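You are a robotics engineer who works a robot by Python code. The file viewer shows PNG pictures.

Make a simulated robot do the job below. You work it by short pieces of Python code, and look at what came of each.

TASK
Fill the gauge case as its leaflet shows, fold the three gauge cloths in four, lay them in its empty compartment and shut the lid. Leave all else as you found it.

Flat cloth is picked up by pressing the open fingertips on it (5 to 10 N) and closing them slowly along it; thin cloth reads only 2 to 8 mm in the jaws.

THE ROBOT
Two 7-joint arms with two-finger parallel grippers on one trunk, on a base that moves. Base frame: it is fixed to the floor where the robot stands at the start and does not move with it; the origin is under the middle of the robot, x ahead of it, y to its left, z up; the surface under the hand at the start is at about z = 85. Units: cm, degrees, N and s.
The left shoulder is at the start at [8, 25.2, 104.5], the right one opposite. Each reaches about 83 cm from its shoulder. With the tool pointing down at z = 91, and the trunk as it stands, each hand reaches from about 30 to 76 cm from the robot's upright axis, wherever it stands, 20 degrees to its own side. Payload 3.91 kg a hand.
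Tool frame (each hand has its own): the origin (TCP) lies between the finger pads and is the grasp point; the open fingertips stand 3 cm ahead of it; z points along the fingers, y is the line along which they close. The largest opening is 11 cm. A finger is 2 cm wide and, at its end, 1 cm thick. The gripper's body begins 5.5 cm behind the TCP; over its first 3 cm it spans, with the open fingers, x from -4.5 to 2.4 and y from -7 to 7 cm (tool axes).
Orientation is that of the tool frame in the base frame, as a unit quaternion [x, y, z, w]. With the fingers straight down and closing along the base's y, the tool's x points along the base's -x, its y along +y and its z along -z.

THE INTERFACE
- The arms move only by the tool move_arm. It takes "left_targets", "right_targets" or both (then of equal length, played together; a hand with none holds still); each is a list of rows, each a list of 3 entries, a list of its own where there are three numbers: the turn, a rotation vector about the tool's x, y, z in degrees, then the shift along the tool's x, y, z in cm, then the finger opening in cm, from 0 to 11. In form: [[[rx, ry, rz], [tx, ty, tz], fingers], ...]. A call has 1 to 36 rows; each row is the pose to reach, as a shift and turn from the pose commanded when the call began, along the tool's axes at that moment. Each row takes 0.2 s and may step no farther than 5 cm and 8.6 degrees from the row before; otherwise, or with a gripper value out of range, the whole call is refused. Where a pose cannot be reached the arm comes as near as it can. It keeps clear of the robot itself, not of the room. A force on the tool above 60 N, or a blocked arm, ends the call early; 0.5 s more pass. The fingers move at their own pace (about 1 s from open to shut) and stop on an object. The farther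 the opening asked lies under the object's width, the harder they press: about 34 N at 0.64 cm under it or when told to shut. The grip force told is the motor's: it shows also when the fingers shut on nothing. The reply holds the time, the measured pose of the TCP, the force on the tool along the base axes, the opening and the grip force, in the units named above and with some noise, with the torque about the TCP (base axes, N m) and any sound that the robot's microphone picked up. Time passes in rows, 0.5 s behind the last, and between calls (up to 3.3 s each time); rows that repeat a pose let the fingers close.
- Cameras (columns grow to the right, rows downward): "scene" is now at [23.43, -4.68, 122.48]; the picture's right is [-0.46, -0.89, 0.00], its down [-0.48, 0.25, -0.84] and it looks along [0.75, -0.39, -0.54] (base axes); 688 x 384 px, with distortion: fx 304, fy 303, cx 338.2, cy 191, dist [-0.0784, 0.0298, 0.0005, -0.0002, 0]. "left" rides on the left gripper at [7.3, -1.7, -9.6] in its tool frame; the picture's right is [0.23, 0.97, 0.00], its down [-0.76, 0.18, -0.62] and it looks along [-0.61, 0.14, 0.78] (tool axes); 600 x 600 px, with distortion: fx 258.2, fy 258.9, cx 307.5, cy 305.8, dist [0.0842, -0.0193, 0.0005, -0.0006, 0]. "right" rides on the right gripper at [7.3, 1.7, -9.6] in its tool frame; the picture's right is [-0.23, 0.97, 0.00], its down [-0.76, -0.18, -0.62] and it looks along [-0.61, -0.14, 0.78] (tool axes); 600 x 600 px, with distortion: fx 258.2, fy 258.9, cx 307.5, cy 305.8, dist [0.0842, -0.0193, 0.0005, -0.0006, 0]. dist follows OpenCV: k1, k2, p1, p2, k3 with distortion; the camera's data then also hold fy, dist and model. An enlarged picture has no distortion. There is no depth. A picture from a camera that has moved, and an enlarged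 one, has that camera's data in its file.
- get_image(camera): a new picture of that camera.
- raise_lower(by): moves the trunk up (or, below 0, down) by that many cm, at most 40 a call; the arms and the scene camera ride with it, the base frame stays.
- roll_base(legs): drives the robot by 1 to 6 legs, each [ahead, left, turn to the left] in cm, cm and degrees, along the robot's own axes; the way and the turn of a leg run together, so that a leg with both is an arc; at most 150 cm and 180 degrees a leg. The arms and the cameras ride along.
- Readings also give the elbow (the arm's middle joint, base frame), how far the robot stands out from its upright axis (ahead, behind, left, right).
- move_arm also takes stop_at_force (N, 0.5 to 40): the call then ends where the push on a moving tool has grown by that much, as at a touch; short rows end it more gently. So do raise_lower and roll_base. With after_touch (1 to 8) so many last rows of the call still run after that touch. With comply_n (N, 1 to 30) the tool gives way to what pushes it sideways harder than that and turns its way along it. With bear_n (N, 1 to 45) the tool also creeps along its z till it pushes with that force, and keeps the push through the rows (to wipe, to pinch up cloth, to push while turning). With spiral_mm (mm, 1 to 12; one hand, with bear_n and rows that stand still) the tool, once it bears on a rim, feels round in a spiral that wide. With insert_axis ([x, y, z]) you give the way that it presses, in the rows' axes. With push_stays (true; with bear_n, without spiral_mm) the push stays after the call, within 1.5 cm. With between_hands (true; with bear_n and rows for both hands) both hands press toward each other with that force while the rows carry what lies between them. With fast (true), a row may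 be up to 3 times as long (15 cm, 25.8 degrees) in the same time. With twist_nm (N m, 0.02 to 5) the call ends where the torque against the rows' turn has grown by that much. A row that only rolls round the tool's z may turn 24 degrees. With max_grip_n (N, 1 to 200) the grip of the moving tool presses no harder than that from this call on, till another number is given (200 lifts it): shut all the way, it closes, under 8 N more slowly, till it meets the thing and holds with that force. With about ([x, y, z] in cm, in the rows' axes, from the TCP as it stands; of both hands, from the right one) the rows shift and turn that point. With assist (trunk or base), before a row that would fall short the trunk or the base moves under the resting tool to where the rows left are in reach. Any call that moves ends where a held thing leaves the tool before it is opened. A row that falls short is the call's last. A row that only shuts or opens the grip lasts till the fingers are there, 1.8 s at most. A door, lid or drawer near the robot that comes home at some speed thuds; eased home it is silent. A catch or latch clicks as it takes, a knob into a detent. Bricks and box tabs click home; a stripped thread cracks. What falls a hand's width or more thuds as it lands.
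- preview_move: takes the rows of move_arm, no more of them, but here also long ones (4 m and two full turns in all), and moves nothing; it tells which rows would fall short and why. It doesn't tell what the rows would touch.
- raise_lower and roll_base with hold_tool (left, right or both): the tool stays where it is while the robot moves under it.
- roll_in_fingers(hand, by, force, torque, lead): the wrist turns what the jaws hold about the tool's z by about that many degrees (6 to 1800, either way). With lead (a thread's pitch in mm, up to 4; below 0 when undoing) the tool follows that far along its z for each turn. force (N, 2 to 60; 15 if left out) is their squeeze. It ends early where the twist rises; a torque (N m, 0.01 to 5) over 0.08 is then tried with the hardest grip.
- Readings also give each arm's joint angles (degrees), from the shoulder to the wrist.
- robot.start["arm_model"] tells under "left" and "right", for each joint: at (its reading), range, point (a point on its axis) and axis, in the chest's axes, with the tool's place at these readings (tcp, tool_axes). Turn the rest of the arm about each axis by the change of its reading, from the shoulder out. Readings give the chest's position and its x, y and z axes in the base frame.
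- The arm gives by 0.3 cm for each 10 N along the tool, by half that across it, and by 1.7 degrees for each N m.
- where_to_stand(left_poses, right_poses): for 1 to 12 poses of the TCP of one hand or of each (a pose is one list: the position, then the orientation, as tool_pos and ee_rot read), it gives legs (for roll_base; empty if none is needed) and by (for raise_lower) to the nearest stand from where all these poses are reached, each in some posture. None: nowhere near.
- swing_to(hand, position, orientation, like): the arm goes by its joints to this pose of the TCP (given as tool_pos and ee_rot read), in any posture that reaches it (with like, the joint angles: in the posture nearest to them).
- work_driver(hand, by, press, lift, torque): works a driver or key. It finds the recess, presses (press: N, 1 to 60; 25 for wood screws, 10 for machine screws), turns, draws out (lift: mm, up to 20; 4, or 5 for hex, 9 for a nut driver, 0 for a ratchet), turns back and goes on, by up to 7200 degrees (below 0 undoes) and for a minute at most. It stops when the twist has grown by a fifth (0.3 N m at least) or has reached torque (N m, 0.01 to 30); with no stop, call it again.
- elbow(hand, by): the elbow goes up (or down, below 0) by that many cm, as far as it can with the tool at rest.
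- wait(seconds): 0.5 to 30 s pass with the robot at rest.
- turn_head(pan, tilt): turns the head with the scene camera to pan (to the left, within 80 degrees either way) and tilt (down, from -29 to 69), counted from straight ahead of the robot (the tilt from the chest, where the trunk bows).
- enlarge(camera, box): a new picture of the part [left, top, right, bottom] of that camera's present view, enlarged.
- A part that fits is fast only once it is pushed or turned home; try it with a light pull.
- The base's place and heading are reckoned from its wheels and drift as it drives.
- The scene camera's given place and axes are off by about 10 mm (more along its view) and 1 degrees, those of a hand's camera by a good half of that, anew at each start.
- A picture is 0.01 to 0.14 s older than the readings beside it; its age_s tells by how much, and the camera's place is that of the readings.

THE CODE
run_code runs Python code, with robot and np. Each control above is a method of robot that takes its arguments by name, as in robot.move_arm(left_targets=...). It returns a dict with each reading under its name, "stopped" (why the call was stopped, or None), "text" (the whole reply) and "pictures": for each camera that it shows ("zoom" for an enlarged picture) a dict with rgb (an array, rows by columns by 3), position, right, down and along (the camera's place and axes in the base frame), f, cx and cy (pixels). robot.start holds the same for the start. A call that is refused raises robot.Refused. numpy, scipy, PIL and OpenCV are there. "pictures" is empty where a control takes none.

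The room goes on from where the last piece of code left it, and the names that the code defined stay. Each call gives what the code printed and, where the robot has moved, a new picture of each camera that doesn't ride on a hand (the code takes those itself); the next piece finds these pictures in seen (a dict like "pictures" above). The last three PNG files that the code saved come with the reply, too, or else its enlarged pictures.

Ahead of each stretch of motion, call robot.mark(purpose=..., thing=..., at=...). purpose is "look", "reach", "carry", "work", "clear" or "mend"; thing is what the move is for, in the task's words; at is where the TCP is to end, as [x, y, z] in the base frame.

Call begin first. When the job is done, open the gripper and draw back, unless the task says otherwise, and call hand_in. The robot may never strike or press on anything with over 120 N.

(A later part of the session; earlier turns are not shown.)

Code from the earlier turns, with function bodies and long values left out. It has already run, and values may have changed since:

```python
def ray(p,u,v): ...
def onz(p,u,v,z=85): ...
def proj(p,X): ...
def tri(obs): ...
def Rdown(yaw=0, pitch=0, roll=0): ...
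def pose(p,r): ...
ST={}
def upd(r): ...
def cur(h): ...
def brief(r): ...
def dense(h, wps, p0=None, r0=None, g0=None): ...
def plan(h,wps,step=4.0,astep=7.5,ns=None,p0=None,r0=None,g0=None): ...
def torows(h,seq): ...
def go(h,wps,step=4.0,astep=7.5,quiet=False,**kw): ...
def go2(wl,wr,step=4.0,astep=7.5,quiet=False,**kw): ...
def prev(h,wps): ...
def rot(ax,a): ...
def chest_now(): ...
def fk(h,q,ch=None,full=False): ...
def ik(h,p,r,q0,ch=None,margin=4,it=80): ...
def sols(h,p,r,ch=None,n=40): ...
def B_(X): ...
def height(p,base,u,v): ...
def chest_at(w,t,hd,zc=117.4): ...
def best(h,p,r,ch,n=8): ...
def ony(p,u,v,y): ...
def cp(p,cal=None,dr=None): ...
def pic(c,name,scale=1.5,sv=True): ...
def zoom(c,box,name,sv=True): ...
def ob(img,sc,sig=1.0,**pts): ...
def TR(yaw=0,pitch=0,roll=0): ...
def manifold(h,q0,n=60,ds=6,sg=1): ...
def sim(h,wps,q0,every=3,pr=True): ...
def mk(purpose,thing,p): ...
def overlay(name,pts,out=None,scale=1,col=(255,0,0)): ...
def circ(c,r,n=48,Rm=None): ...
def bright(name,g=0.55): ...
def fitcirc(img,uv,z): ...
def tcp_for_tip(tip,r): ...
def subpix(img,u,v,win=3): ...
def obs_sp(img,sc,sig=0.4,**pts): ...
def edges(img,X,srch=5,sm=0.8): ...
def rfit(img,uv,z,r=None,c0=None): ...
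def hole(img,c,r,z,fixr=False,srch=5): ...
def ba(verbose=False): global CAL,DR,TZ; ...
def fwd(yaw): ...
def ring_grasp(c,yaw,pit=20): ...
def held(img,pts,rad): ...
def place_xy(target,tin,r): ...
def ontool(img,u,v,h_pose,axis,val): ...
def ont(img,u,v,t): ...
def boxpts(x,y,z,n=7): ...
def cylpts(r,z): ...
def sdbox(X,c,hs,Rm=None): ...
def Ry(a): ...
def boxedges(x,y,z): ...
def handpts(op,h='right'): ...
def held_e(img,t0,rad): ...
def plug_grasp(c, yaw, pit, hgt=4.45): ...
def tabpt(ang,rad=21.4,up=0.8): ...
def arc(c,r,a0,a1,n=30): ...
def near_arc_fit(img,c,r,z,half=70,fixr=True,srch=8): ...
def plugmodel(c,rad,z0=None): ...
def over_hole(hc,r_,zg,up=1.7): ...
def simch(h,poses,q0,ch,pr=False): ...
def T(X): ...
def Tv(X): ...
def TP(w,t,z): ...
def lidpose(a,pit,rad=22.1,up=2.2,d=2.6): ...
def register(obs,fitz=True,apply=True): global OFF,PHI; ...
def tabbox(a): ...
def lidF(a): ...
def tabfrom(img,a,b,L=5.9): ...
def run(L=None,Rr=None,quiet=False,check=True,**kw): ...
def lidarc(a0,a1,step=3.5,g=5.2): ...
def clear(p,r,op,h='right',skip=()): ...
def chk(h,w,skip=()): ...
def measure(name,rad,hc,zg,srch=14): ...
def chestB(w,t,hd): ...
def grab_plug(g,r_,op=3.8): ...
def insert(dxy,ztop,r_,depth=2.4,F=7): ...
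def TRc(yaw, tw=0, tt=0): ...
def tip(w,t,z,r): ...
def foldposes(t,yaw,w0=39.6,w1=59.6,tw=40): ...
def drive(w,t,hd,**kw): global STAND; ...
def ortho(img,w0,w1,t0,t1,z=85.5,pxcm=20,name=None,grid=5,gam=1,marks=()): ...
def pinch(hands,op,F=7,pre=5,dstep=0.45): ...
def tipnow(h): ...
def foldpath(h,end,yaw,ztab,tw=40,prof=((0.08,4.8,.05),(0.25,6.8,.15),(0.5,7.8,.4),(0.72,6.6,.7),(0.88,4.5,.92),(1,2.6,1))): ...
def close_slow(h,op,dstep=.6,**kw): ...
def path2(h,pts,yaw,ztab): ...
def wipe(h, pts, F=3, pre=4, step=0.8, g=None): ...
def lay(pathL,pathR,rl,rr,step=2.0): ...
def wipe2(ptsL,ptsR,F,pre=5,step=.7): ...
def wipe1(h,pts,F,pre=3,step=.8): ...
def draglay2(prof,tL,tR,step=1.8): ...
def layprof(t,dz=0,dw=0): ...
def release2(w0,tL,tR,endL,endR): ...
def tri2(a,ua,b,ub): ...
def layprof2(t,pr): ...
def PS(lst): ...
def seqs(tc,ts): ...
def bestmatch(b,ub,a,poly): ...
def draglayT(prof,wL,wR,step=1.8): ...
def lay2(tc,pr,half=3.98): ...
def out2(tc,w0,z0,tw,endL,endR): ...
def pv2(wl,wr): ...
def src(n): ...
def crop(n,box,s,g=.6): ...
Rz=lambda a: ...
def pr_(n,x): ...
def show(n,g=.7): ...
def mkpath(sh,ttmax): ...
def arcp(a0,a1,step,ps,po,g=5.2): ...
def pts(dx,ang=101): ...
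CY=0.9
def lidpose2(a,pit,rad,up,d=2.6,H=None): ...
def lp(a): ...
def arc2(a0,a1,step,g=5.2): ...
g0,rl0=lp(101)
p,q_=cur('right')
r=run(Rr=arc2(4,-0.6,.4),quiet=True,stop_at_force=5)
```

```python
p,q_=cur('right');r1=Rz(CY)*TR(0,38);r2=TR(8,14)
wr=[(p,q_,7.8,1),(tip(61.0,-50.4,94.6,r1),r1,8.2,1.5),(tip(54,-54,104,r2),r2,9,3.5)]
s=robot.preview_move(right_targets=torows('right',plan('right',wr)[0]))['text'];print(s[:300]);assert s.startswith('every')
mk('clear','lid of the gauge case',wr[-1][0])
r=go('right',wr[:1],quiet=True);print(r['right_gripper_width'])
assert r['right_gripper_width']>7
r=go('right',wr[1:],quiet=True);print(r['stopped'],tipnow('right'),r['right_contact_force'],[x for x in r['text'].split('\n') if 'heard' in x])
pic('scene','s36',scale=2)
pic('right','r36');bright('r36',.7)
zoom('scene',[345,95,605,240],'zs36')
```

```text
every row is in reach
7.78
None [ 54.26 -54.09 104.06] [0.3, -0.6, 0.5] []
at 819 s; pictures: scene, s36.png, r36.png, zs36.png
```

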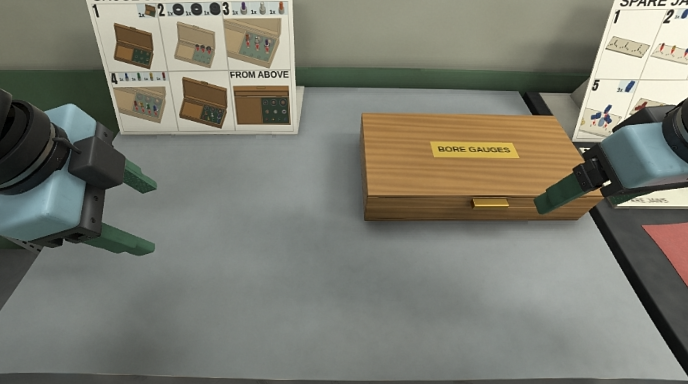

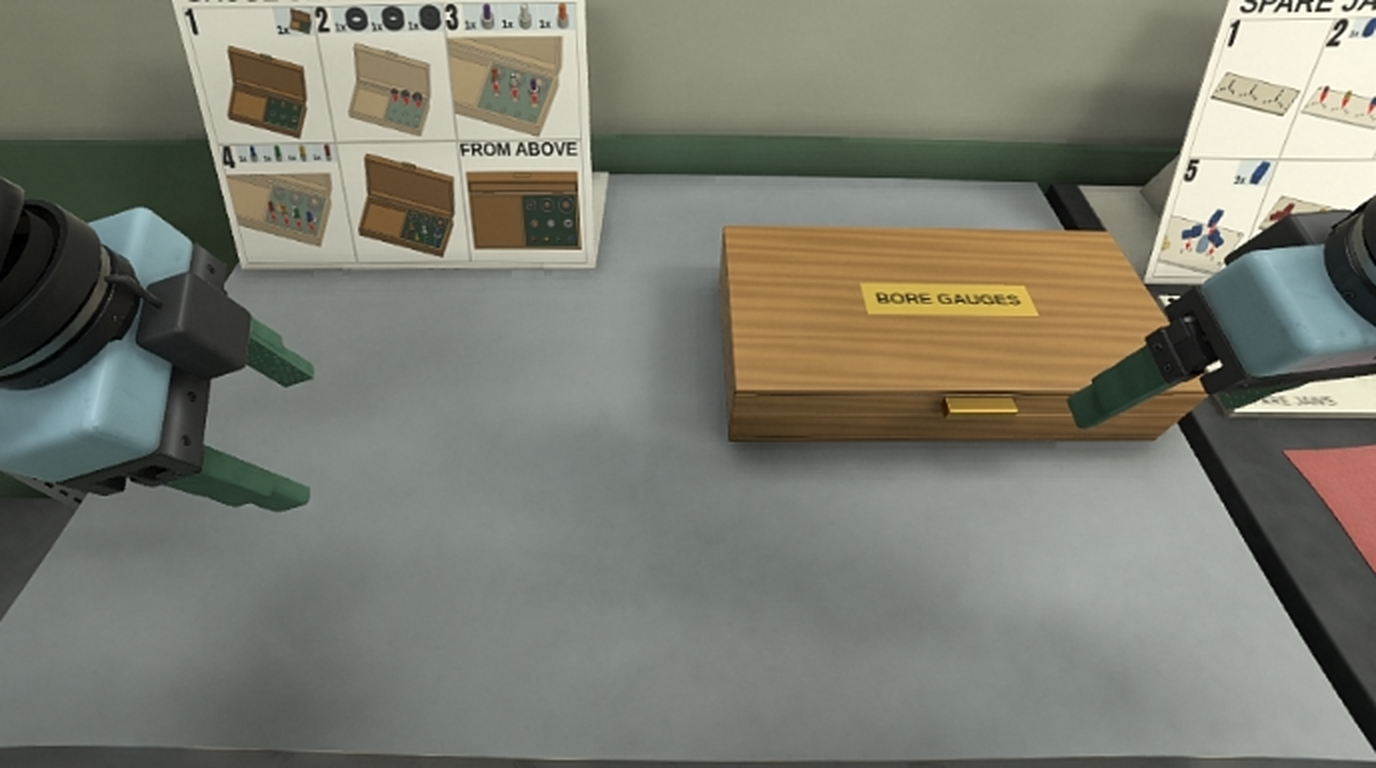

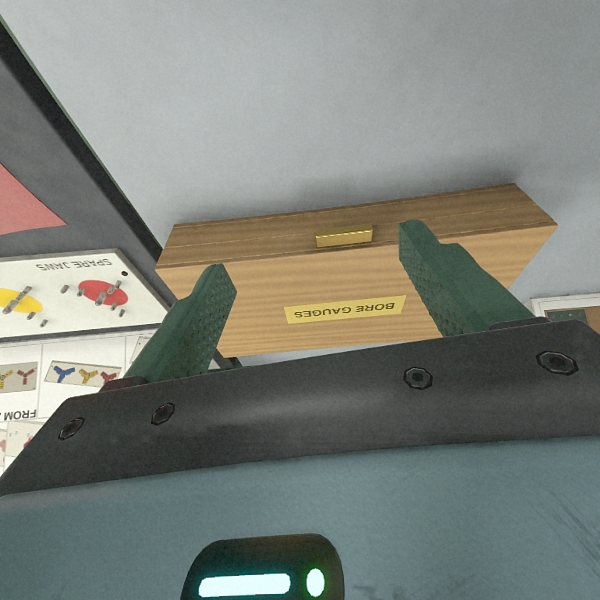

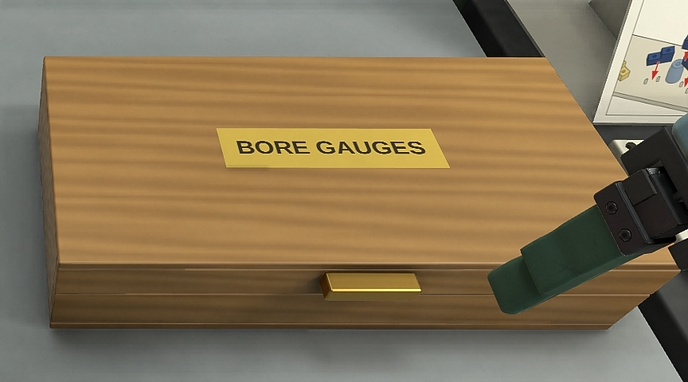

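Request:
hand_in()

```text
Handed in.
```

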